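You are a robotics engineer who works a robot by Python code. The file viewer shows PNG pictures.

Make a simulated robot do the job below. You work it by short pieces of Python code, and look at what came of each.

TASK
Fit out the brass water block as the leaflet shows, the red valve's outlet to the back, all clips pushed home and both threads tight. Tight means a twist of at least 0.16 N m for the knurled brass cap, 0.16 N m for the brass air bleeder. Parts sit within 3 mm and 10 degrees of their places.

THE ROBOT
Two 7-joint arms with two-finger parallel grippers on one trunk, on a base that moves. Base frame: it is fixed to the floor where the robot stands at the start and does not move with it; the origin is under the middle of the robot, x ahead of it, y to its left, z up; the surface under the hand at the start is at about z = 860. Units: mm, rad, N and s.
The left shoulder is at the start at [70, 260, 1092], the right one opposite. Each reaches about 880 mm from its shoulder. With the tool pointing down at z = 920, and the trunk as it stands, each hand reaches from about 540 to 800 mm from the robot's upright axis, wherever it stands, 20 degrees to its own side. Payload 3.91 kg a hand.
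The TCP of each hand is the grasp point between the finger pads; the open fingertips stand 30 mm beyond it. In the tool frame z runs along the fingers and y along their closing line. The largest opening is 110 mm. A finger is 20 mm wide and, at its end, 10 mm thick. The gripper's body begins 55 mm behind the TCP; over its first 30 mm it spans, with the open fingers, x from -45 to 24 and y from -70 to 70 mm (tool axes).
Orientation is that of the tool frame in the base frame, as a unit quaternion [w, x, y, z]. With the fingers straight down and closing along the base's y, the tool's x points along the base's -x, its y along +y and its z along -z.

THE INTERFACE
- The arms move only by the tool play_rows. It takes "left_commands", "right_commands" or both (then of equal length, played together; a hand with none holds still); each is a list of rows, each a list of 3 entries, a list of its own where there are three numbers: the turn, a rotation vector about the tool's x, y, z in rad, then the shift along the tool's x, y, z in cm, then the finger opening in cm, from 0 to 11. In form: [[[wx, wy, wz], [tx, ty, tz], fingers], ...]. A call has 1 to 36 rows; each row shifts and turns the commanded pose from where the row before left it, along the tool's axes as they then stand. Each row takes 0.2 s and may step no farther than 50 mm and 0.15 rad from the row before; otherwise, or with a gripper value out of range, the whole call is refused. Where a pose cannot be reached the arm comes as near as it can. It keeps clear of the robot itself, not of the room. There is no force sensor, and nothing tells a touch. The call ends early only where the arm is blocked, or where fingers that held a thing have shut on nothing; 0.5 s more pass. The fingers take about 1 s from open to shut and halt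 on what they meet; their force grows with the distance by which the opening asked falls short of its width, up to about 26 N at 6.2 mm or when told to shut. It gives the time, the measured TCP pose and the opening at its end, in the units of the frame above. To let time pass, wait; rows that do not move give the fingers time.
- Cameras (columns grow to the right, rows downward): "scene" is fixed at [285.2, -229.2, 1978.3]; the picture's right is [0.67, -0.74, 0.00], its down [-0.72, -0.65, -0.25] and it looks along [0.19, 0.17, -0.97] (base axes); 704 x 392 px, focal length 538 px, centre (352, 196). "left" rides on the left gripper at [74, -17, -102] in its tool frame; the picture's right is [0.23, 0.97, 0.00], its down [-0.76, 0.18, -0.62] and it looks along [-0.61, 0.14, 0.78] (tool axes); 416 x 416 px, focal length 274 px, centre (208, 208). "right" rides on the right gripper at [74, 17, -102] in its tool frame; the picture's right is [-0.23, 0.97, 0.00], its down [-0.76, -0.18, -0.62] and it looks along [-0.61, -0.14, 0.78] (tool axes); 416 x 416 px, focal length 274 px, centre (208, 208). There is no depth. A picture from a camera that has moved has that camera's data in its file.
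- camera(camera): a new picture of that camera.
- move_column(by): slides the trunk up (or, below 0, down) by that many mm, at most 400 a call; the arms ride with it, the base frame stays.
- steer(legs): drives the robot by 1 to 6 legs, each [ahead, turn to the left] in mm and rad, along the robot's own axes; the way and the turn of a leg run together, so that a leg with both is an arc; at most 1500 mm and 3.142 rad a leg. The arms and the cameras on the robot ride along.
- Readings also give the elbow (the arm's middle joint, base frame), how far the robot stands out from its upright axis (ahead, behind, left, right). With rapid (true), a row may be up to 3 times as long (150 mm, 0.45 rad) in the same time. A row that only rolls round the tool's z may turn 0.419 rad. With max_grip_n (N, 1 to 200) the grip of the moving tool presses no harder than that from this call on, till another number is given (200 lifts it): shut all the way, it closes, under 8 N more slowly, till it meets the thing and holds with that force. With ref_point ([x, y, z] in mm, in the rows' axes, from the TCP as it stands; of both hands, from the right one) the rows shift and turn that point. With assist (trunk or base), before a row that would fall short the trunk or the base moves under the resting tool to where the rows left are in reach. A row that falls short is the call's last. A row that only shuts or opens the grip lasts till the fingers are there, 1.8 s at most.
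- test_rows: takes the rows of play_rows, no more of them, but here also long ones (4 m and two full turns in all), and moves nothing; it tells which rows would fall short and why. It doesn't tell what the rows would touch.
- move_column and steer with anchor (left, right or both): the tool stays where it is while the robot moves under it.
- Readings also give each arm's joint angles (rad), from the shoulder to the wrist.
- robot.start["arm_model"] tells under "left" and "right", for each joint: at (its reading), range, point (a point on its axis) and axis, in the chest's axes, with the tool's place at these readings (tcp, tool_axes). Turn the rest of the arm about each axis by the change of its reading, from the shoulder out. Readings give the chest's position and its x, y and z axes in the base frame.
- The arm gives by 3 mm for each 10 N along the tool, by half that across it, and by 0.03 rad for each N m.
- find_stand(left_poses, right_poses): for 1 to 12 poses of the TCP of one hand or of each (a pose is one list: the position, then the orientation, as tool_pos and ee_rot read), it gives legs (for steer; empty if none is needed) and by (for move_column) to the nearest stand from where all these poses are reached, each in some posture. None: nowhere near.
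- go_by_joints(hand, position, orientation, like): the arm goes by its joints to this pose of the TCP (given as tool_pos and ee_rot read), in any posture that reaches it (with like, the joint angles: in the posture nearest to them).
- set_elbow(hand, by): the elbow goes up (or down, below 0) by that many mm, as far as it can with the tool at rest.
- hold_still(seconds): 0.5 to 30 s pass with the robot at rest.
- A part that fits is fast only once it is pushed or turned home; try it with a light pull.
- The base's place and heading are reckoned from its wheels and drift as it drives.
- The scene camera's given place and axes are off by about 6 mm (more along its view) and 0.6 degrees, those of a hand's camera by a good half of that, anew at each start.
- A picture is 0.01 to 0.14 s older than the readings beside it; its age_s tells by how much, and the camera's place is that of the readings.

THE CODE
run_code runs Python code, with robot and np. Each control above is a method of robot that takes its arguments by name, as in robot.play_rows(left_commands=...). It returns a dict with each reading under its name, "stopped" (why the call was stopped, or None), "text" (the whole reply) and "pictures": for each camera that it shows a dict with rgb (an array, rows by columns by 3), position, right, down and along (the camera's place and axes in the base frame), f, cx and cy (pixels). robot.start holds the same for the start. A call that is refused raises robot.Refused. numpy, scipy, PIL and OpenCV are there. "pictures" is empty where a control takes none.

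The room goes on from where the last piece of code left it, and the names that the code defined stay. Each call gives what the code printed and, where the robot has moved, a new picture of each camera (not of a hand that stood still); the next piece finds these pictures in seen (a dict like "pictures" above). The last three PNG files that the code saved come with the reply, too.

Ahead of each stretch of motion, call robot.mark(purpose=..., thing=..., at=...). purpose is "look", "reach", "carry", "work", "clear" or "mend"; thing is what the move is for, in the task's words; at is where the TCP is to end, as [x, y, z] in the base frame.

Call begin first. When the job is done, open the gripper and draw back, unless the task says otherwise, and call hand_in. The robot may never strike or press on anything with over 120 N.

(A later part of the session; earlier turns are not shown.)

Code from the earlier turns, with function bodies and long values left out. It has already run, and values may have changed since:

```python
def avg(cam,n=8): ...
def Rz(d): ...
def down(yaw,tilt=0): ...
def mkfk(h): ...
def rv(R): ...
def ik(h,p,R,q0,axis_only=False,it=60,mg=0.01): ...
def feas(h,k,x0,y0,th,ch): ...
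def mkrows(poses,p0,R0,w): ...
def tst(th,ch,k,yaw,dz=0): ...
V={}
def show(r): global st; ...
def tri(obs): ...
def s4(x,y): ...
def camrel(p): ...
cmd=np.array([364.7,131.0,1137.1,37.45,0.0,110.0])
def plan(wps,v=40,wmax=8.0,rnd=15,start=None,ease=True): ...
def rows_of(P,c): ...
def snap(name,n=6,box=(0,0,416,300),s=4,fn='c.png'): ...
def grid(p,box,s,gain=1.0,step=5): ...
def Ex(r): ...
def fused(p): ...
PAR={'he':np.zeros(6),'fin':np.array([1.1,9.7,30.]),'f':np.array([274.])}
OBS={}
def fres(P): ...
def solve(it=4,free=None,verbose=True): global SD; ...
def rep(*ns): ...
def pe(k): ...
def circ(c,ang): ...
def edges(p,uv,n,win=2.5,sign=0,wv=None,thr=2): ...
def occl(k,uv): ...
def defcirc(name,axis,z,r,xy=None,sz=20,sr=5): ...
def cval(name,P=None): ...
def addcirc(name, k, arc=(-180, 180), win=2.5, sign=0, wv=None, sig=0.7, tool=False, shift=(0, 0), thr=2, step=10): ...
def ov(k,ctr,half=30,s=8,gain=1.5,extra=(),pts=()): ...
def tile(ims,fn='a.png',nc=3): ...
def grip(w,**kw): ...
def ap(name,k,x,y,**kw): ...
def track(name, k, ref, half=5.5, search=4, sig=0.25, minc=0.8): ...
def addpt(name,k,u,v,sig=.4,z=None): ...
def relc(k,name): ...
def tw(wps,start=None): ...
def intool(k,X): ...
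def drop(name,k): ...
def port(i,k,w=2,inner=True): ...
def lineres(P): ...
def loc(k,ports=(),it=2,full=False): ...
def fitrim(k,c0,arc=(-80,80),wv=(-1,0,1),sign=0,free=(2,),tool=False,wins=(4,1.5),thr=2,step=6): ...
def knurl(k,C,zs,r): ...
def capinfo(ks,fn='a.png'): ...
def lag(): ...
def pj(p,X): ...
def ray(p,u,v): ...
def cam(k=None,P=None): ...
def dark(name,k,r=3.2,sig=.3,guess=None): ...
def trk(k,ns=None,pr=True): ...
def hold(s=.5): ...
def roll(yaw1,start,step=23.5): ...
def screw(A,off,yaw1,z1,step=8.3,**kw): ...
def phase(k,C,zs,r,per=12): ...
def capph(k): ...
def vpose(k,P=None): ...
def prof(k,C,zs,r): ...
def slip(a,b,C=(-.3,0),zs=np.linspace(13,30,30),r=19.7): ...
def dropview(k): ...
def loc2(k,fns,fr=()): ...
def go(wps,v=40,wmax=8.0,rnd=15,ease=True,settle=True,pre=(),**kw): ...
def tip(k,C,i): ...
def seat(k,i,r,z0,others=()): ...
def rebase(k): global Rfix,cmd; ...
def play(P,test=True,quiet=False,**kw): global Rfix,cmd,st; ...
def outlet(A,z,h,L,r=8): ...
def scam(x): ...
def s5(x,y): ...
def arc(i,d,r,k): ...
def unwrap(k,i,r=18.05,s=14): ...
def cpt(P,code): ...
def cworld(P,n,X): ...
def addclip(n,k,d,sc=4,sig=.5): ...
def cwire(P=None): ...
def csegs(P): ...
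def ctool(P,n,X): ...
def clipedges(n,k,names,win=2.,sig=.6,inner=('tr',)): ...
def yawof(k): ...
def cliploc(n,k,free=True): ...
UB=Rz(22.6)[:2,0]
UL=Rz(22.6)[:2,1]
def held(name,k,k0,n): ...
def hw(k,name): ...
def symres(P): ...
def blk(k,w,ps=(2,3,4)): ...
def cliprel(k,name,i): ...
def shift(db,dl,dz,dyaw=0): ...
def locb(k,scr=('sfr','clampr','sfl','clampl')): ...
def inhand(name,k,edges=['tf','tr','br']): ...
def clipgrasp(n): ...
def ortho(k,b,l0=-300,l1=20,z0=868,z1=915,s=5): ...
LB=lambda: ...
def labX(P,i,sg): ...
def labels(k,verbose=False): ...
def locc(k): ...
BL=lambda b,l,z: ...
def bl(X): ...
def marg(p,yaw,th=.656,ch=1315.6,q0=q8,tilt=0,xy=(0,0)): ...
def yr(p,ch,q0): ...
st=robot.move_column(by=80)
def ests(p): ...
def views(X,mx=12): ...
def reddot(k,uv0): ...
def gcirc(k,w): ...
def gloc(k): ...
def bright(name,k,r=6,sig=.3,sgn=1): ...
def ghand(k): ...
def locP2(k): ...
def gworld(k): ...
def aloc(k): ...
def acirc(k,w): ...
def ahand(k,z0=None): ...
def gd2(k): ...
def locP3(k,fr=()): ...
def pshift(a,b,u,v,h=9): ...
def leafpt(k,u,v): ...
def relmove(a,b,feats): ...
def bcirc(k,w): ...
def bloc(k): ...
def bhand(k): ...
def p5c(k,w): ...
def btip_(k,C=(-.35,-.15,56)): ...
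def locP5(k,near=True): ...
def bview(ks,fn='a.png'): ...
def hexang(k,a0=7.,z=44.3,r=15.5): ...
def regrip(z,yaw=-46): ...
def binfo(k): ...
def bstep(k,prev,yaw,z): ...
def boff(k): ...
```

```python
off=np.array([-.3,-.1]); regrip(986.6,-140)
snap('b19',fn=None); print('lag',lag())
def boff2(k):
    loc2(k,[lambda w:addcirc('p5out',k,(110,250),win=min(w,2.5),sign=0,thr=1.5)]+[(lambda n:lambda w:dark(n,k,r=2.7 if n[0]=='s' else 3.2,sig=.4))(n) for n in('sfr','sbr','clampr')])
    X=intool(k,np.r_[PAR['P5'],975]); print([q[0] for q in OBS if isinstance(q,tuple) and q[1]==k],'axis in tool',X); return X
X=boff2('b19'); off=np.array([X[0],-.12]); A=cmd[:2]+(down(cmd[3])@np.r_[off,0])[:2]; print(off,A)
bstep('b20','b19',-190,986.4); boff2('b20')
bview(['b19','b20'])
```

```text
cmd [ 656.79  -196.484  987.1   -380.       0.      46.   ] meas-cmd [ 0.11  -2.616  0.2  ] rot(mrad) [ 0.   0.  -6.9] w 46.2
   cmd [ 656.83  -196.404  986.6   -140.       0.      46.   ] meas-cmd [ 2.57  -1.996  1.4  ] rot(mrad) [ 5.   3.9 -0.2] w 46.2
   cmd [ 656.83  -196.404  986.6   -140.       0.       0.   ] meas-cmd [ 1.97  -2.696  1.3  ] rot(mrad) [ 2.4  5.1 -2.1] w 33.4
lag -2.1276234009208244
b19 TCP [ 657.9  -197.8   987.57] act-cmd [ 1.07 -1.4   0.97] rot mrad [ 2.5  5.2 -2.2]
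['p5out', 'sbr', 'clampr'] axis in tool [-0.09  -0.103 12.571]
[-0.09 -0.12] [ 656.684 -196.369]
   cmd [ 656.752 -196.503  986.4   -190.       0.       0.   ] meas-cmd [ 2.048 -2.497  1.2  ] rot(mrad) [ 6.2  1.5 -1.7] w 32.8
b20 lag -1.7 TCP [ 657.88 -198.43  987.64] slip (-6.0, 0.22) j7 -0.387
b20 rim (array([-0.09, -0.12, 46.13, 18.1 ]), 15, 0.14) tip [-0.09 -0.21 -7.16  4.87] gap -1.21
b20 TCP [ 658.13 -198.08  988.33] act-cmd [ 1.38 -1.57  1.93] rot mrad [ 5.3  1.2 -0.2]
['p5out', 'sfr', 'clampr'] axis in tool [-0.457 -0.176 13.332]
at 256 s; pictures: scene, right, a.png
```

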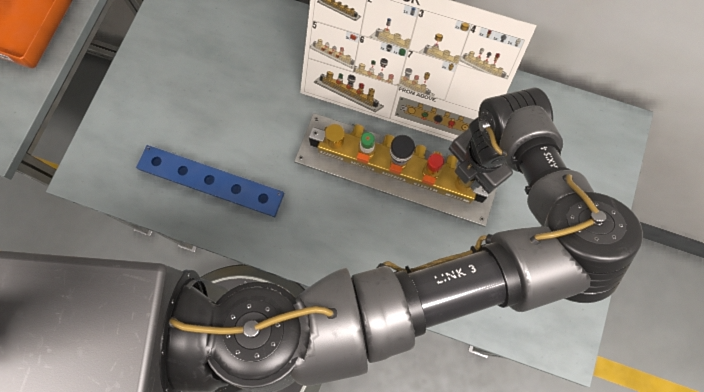

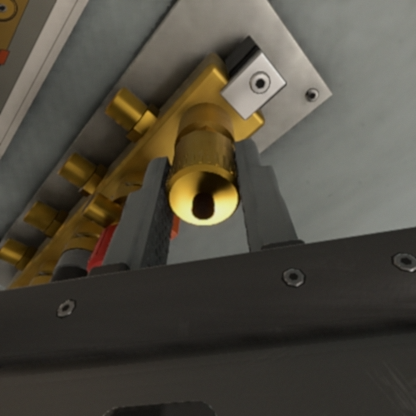

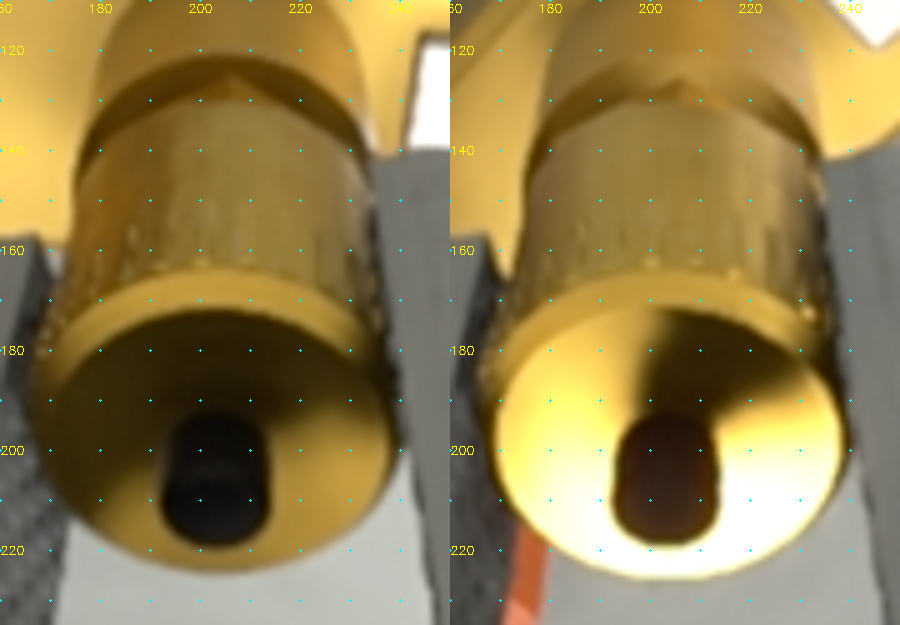

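```python
off=np.array([-.25,-.12]); A=cmd[:2]+(down(cmd[3])@np.r_[off,0])[:2]
bstep('b21','b20',-230,986.3); boff2('b21')
bview(['b19','b20','b21'])
```

```text
cmd [ 656.596 -196.61   986.3   -230.       0.       0.   ] meas-cmd [ 2.504 -2.59   1.3  ] rot(mrad) [-1.8  0.8  9.8] w 32.8
b21 lag 9.8 TCP [ 657.91 -198.65  987.4 ] slip (-2.75, 0.38) j7 0.291
b21 rim (array([-0.25, -0.12, 45.43, 18.1 ]), 16, 0.18) tip [-0.25 -0.03 -7.7   4.87] gap -1.37
b21 TCP [ 657.93 -198.25  987.62] act-cmd [ 1.33 -1.64  1.32] rot mrad [ 0.2 -0.  11.3]
['p5out', 'sfr', 'clampr'] axis in tool [-0.529 -0.147 12.619]
at 258 s; pictures: scene, right, a.png
```

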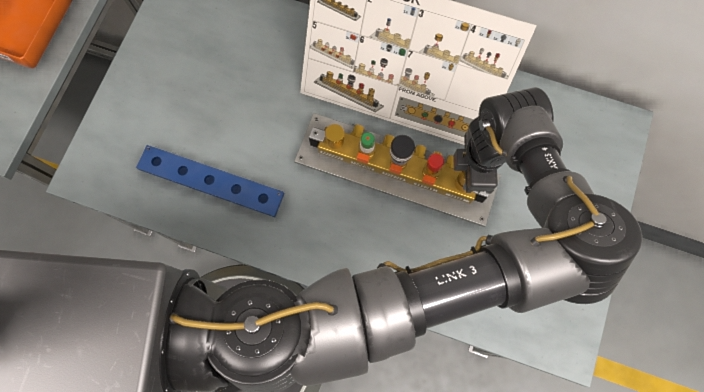

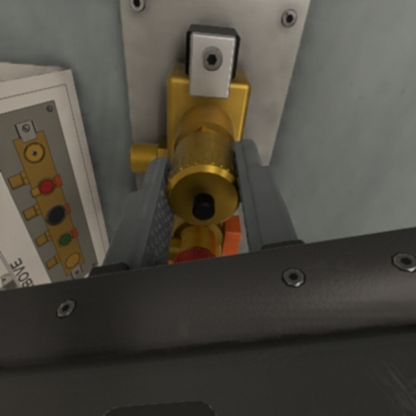

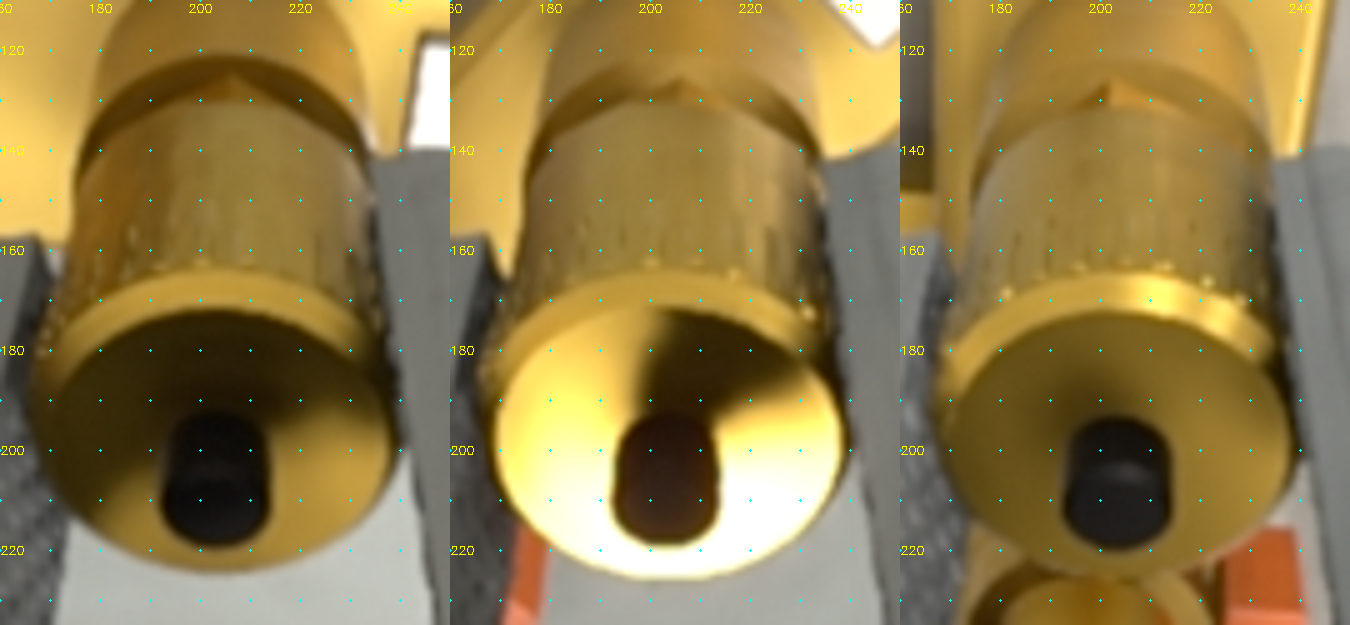

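```python
bstep('b22','b21',-236,986.3); boff2('b22')
bview(['b20','b21','b22'])
```

```text
cmd [ 656.567 -196.616  986.3   -236.       0.       0.   ] meas-cmd [ 2.733 -2.984  1.7  ] rot(mrad) [1.9 3.5 8.1] w 33.5
b22 lag 8.1 TCP [ 658.3  -199.17  987.71] slip (6.0, 0.65) j7 0.4
b22 rim (array([-0.25, -0.12, 44.65, 18.1 ]), 17, 0.12) tip [-0.25  0.12 -8.28  4.87] gap -1.57
b22 TCP [ 658.15 -198.72  987.94] act-cmd [ 1.58 -2.11  1.64] rot mrad [1.2 1.1 5.9]
['p5out', 'sfr', 'sbr', 'clampr'] axis in tool [-1.036 -0.175 12.946]
at 259 s; pictures: scene, right, a.png
```

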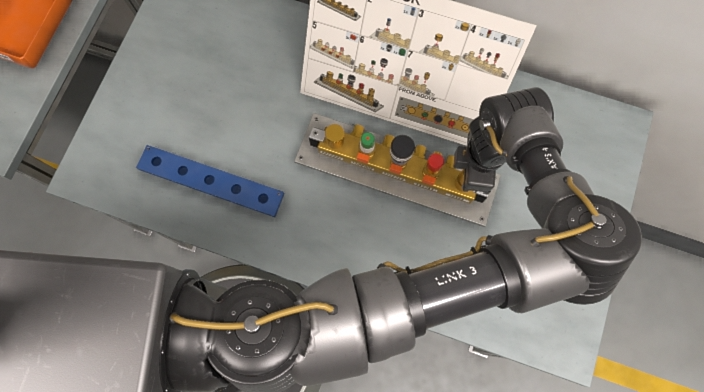

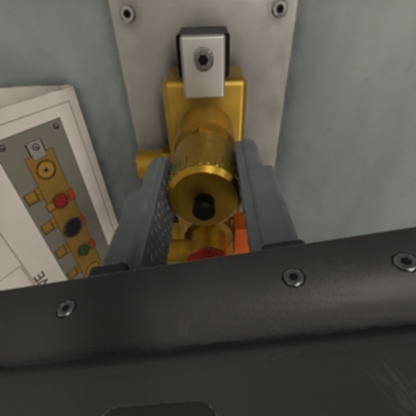

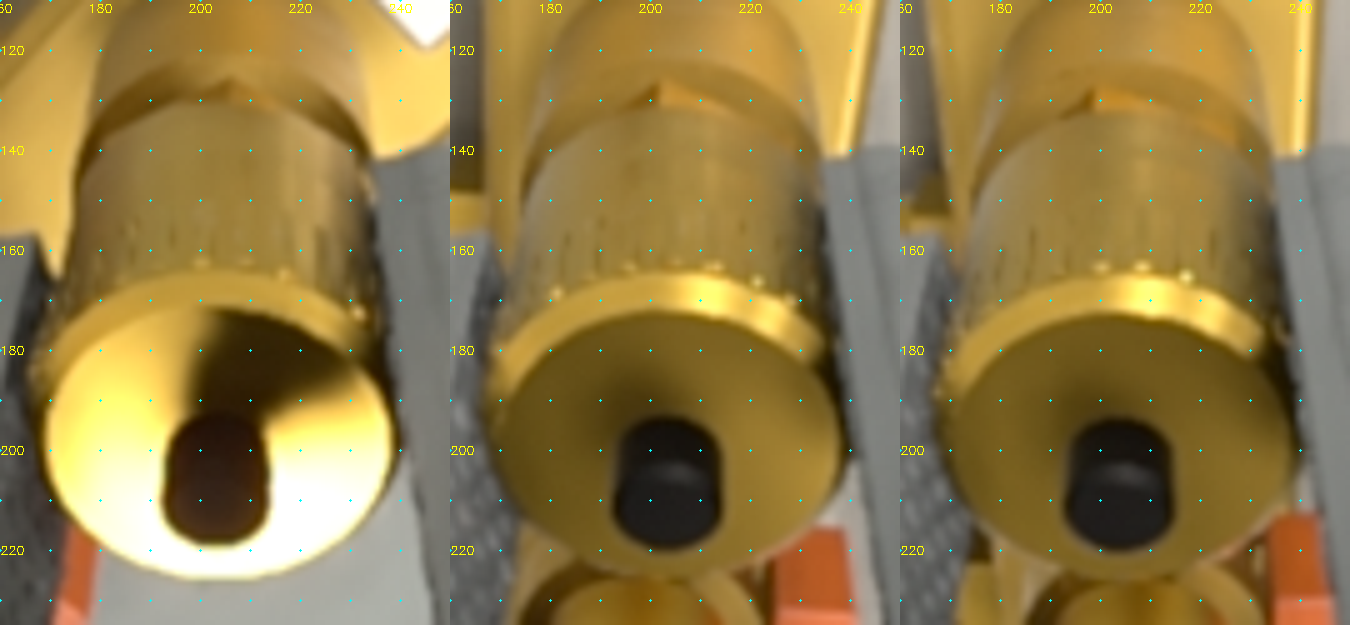

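```python
E=BL(385,-215,1085)
robot.mark(purpose="clear",thing="brass air bleeder",at=[float(x) for x in E])
l0=lag(); grip(50); snap('b23',fn=None); print('lag',l0,'->',lag(),st['right_width'])
relmove('b22','b23',[(128,14,874),(279,12,874),(203,59,918),(184,96,916),(223,95,916),(182,35,916),(224,34,916),(165,81,912),(244,80,912),(72,85,None),(56,126,None),(36,147,None),(46,169,None),(61,200,None),(72,227,None),(84,249,None),(138,152,895),(138,176,895)])
assert st['right_width']>45
go([(None,None,1062,None,0,60),(*E,-300,0,80)],v=40,wmax=7.8,rnd=10)
snap('z1')
```

```text
cmd [ 656.567 -196.616  986.3   -236.       0.      50.   ] meas-cmd [ 1.033 -1.884  1.2  ] rot(mrad) [ 0.9  1.8 -5.4] w 50.3
lag 8.055986116602865 -> -5.352800957341386 50.3
b22 -> b23 TCP move [-0.69  0.32  1.79] rot [-0.2  2.3 -8.8] res 0.047
t 263.5 q [1.499, 1.504, -1.696, 2.44, -1.443, -0.155, 2.108] chest [0.4, 0.5, 1395.6]
   cmd [ 497.818 -194.097 1085.    -300.       0.      80.   ] meas-cmd [ 1.482 -1.403  1.9  ] rot(mrad) [ 2.  -3.5 -2.7] w 80.2
at 264 s; pictures: scene, right, c.png
```

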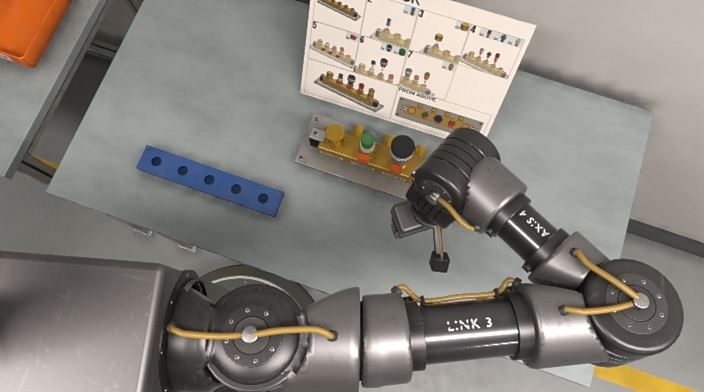

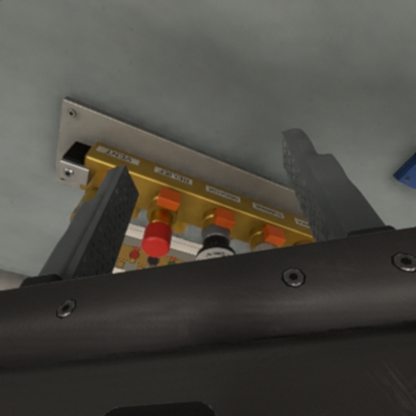

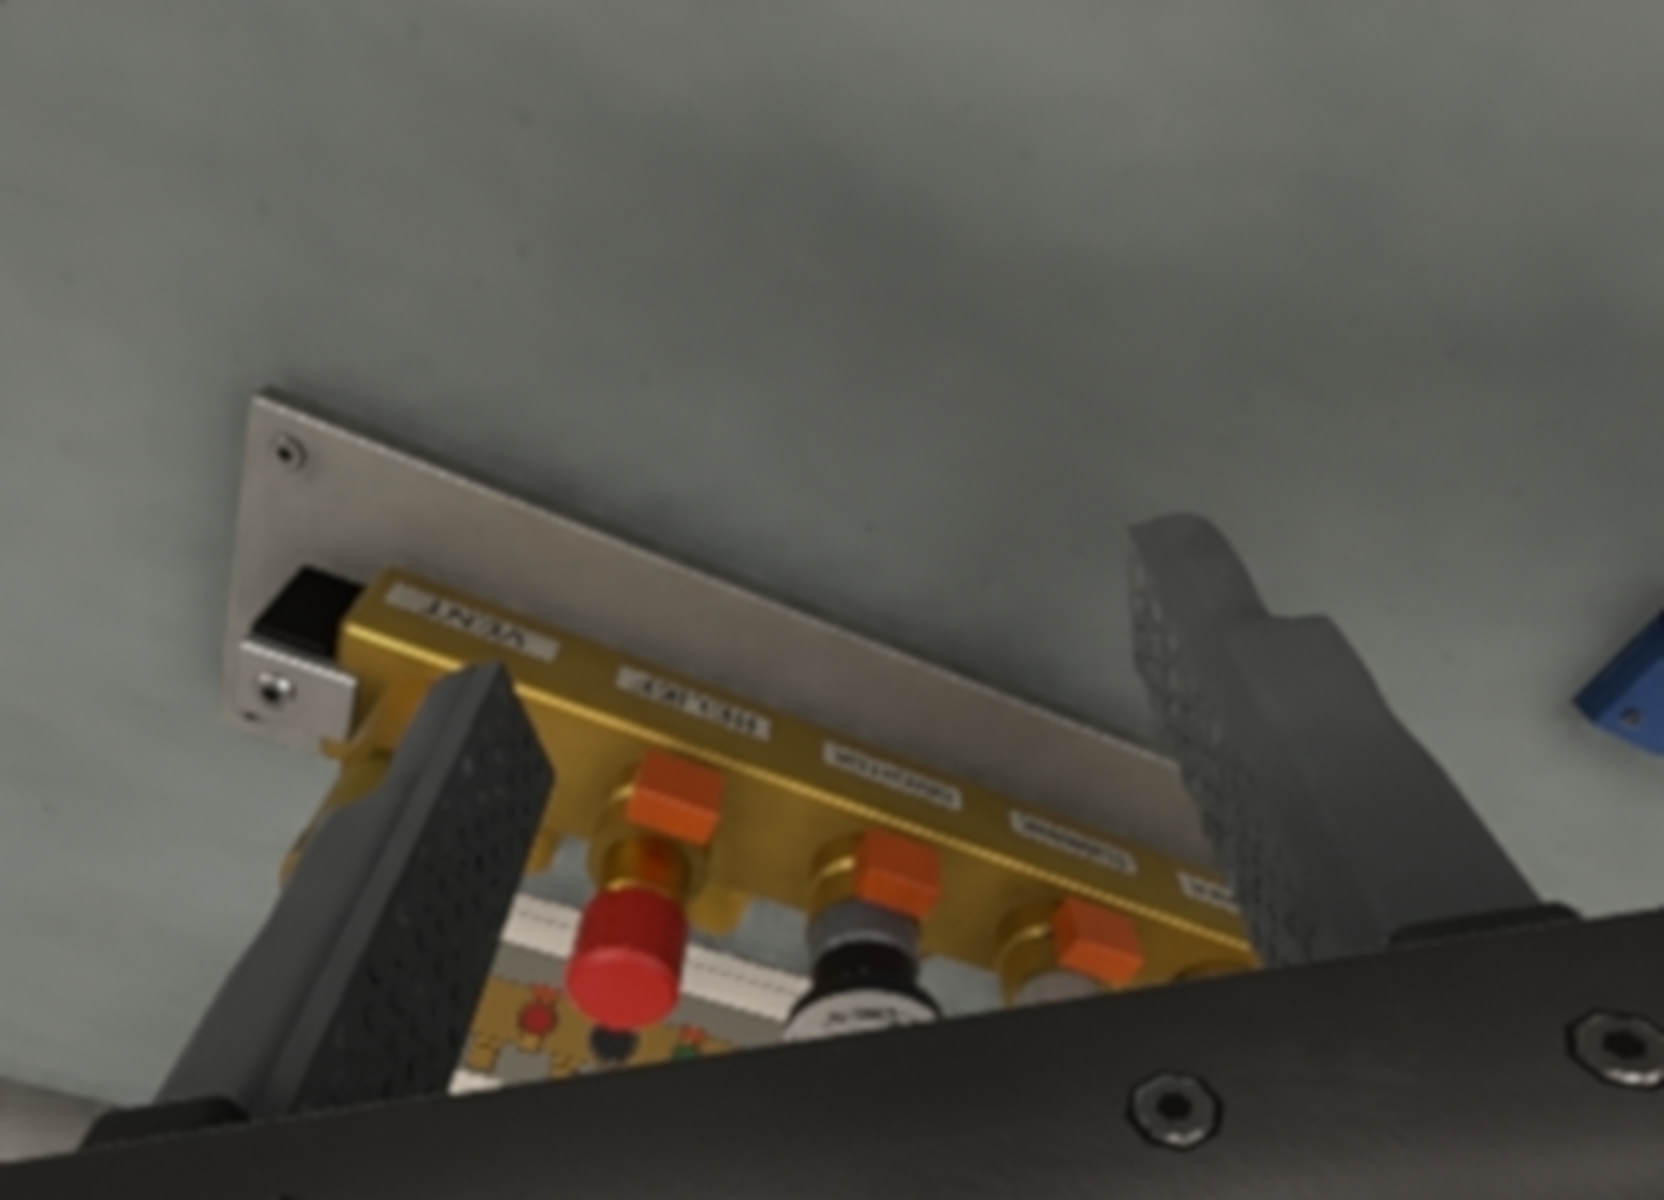

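```python
k='z1'; loc2(k,[lambda w:dark('sfr',k,2.7,.4),lambda w:dark('clampr',k,3.2,.4),lambda w:labels(k)])
print('actuator band bottom',fitrim(k,[*PAR['P3'],985,23],arc=(135,225),wv=(-1,-1,-1),free=(2,),wins=(4,1.5),thr=10),'on table it was',PAR['aLb'][0]-PAR['abot'][0],'above its foot')
print('actuator foot',fitrim(k,[*PAR['P3'],959,16],arc=(135,225),wv=(1,1,1),free=(2,),wins=(4,1.5),thr=4))
D=PAR['clipdim']; print(D)
def headwire(i):
    return [np.array([np.r_[PAR[f'P{i}']+b*UB+l*UL,z] for b,l in((-18.4,-12),(-18.4,12),(-18.4-D[1],12),(-18.4-D[1],-12),(-18.4,-12))]) for z in(946,)]
S2=avg('scene')
tile([ov(k,(220,222),75,8,1.4,extra=sum([headwire(i) for i in(2,3,4)],[]))[::-1,::-1].copy()],fn='a.png')
tile([grid(S2,(300,70,440,200),6,1.,step=1000),grid(V['g5'],(50,140,140,275),6,1.6,step=1000)],fn='b.png')
```

```text
z1 TCP [ 498.5  -195.95 1087.74] act-cmd [ 0.68 -1.85  2.74] rot mrad [ 3.8 -2.2 -4.9]
actuator band bottom (array([603.98, -68.66, 985.06,  23.  ]), 15, 0.02) on table it was 25.657976436752165 above its foot
actuator foot (array([603.98, -68.66, 959.17,  16.  ]), 16, 0.06)
[23.904 11.838 19.351 16.951  1.265 42.386]
at 264 s; pictures: a.png, b.png
```

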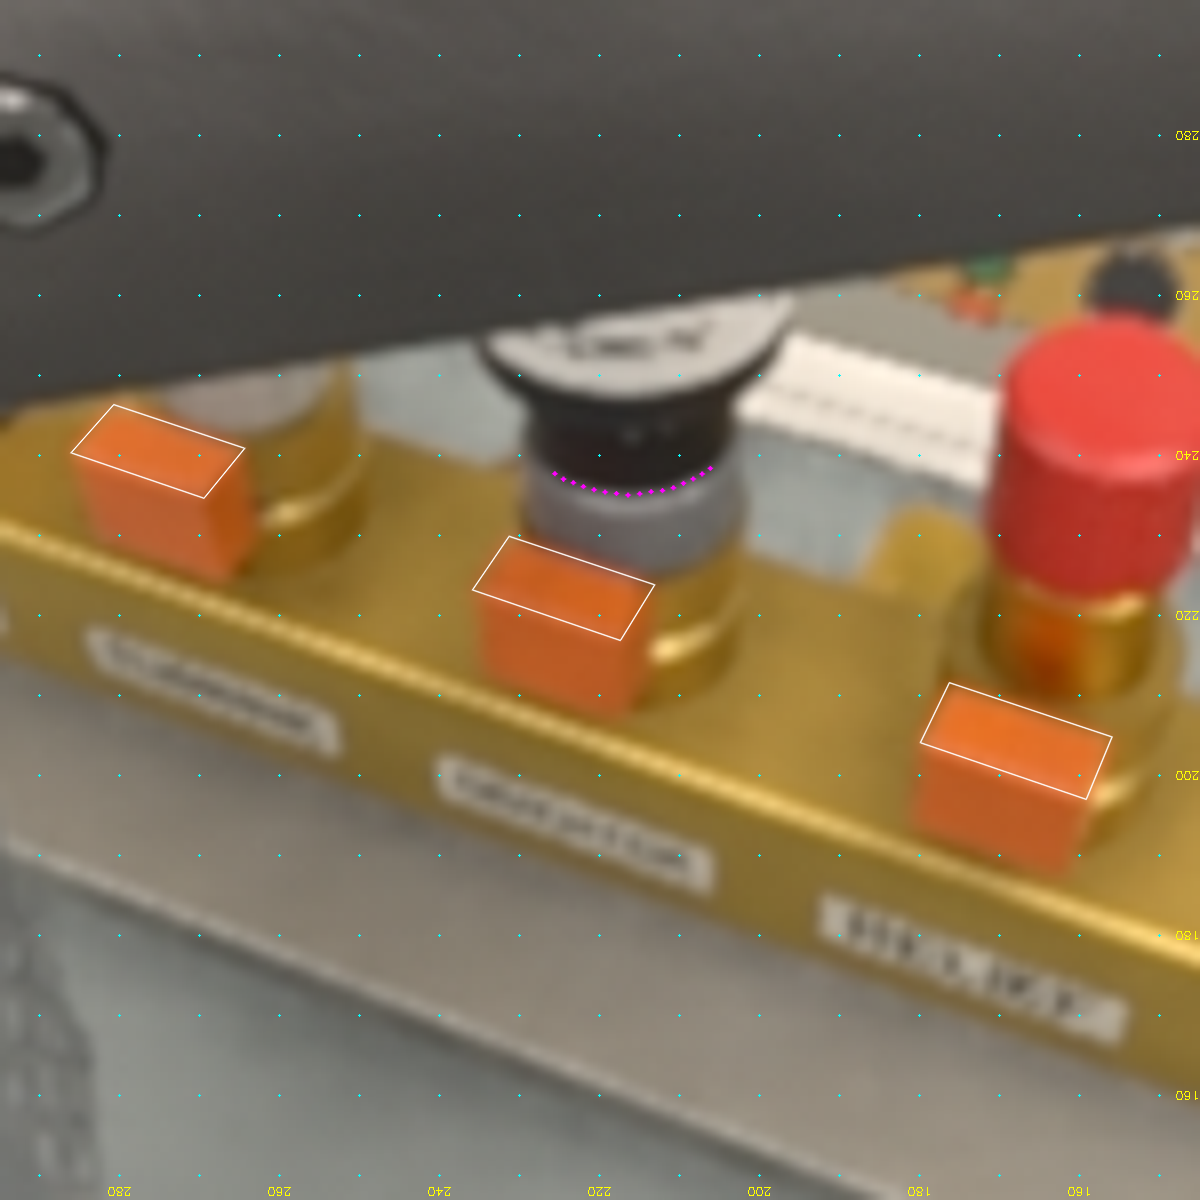

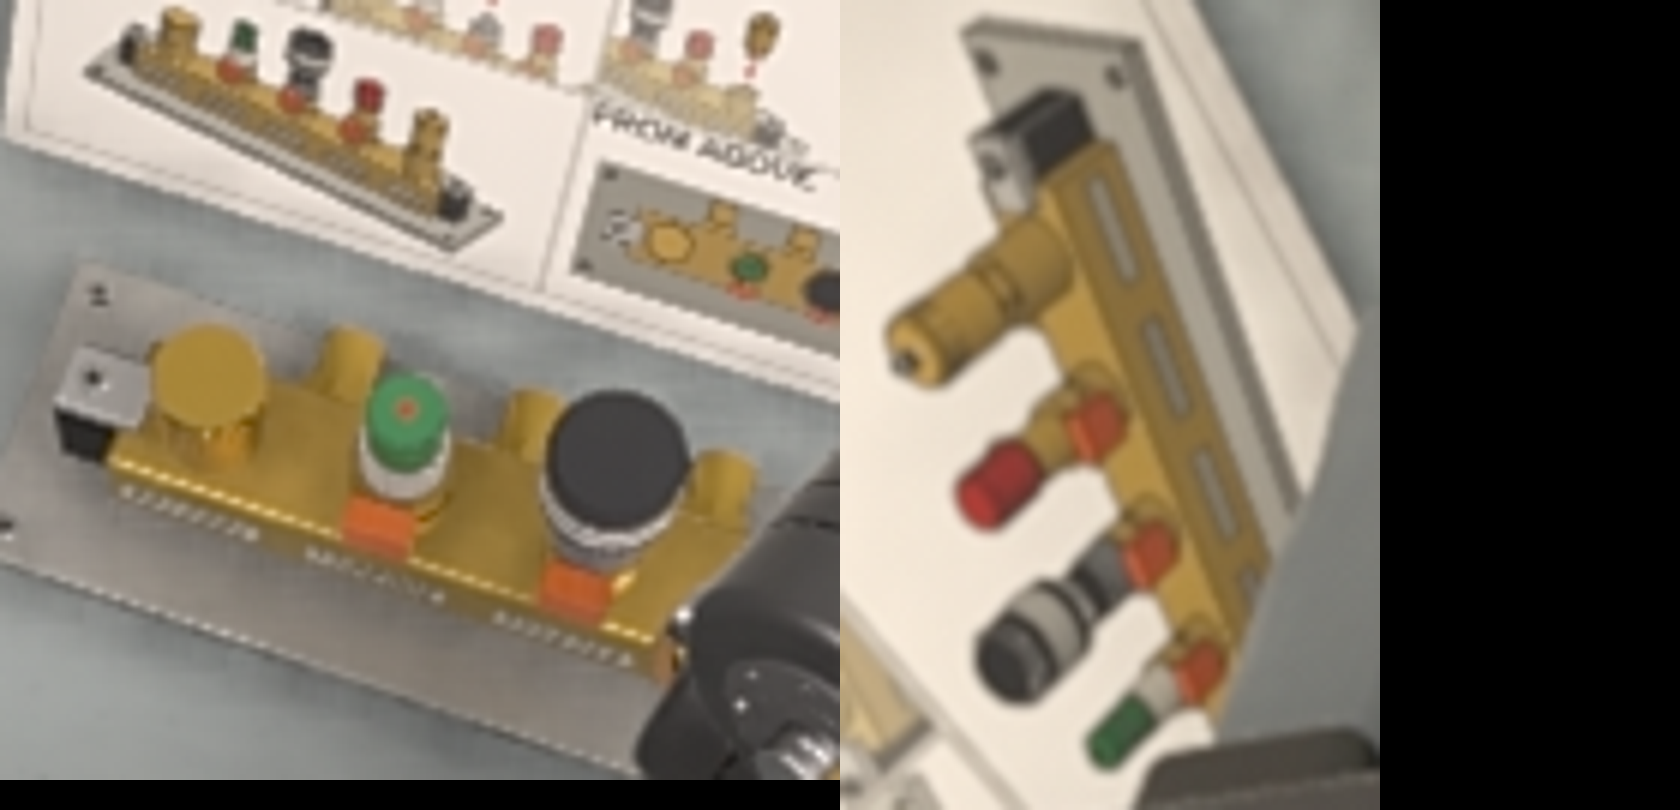

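Request:
hand_in()

```text
Handed in.
```

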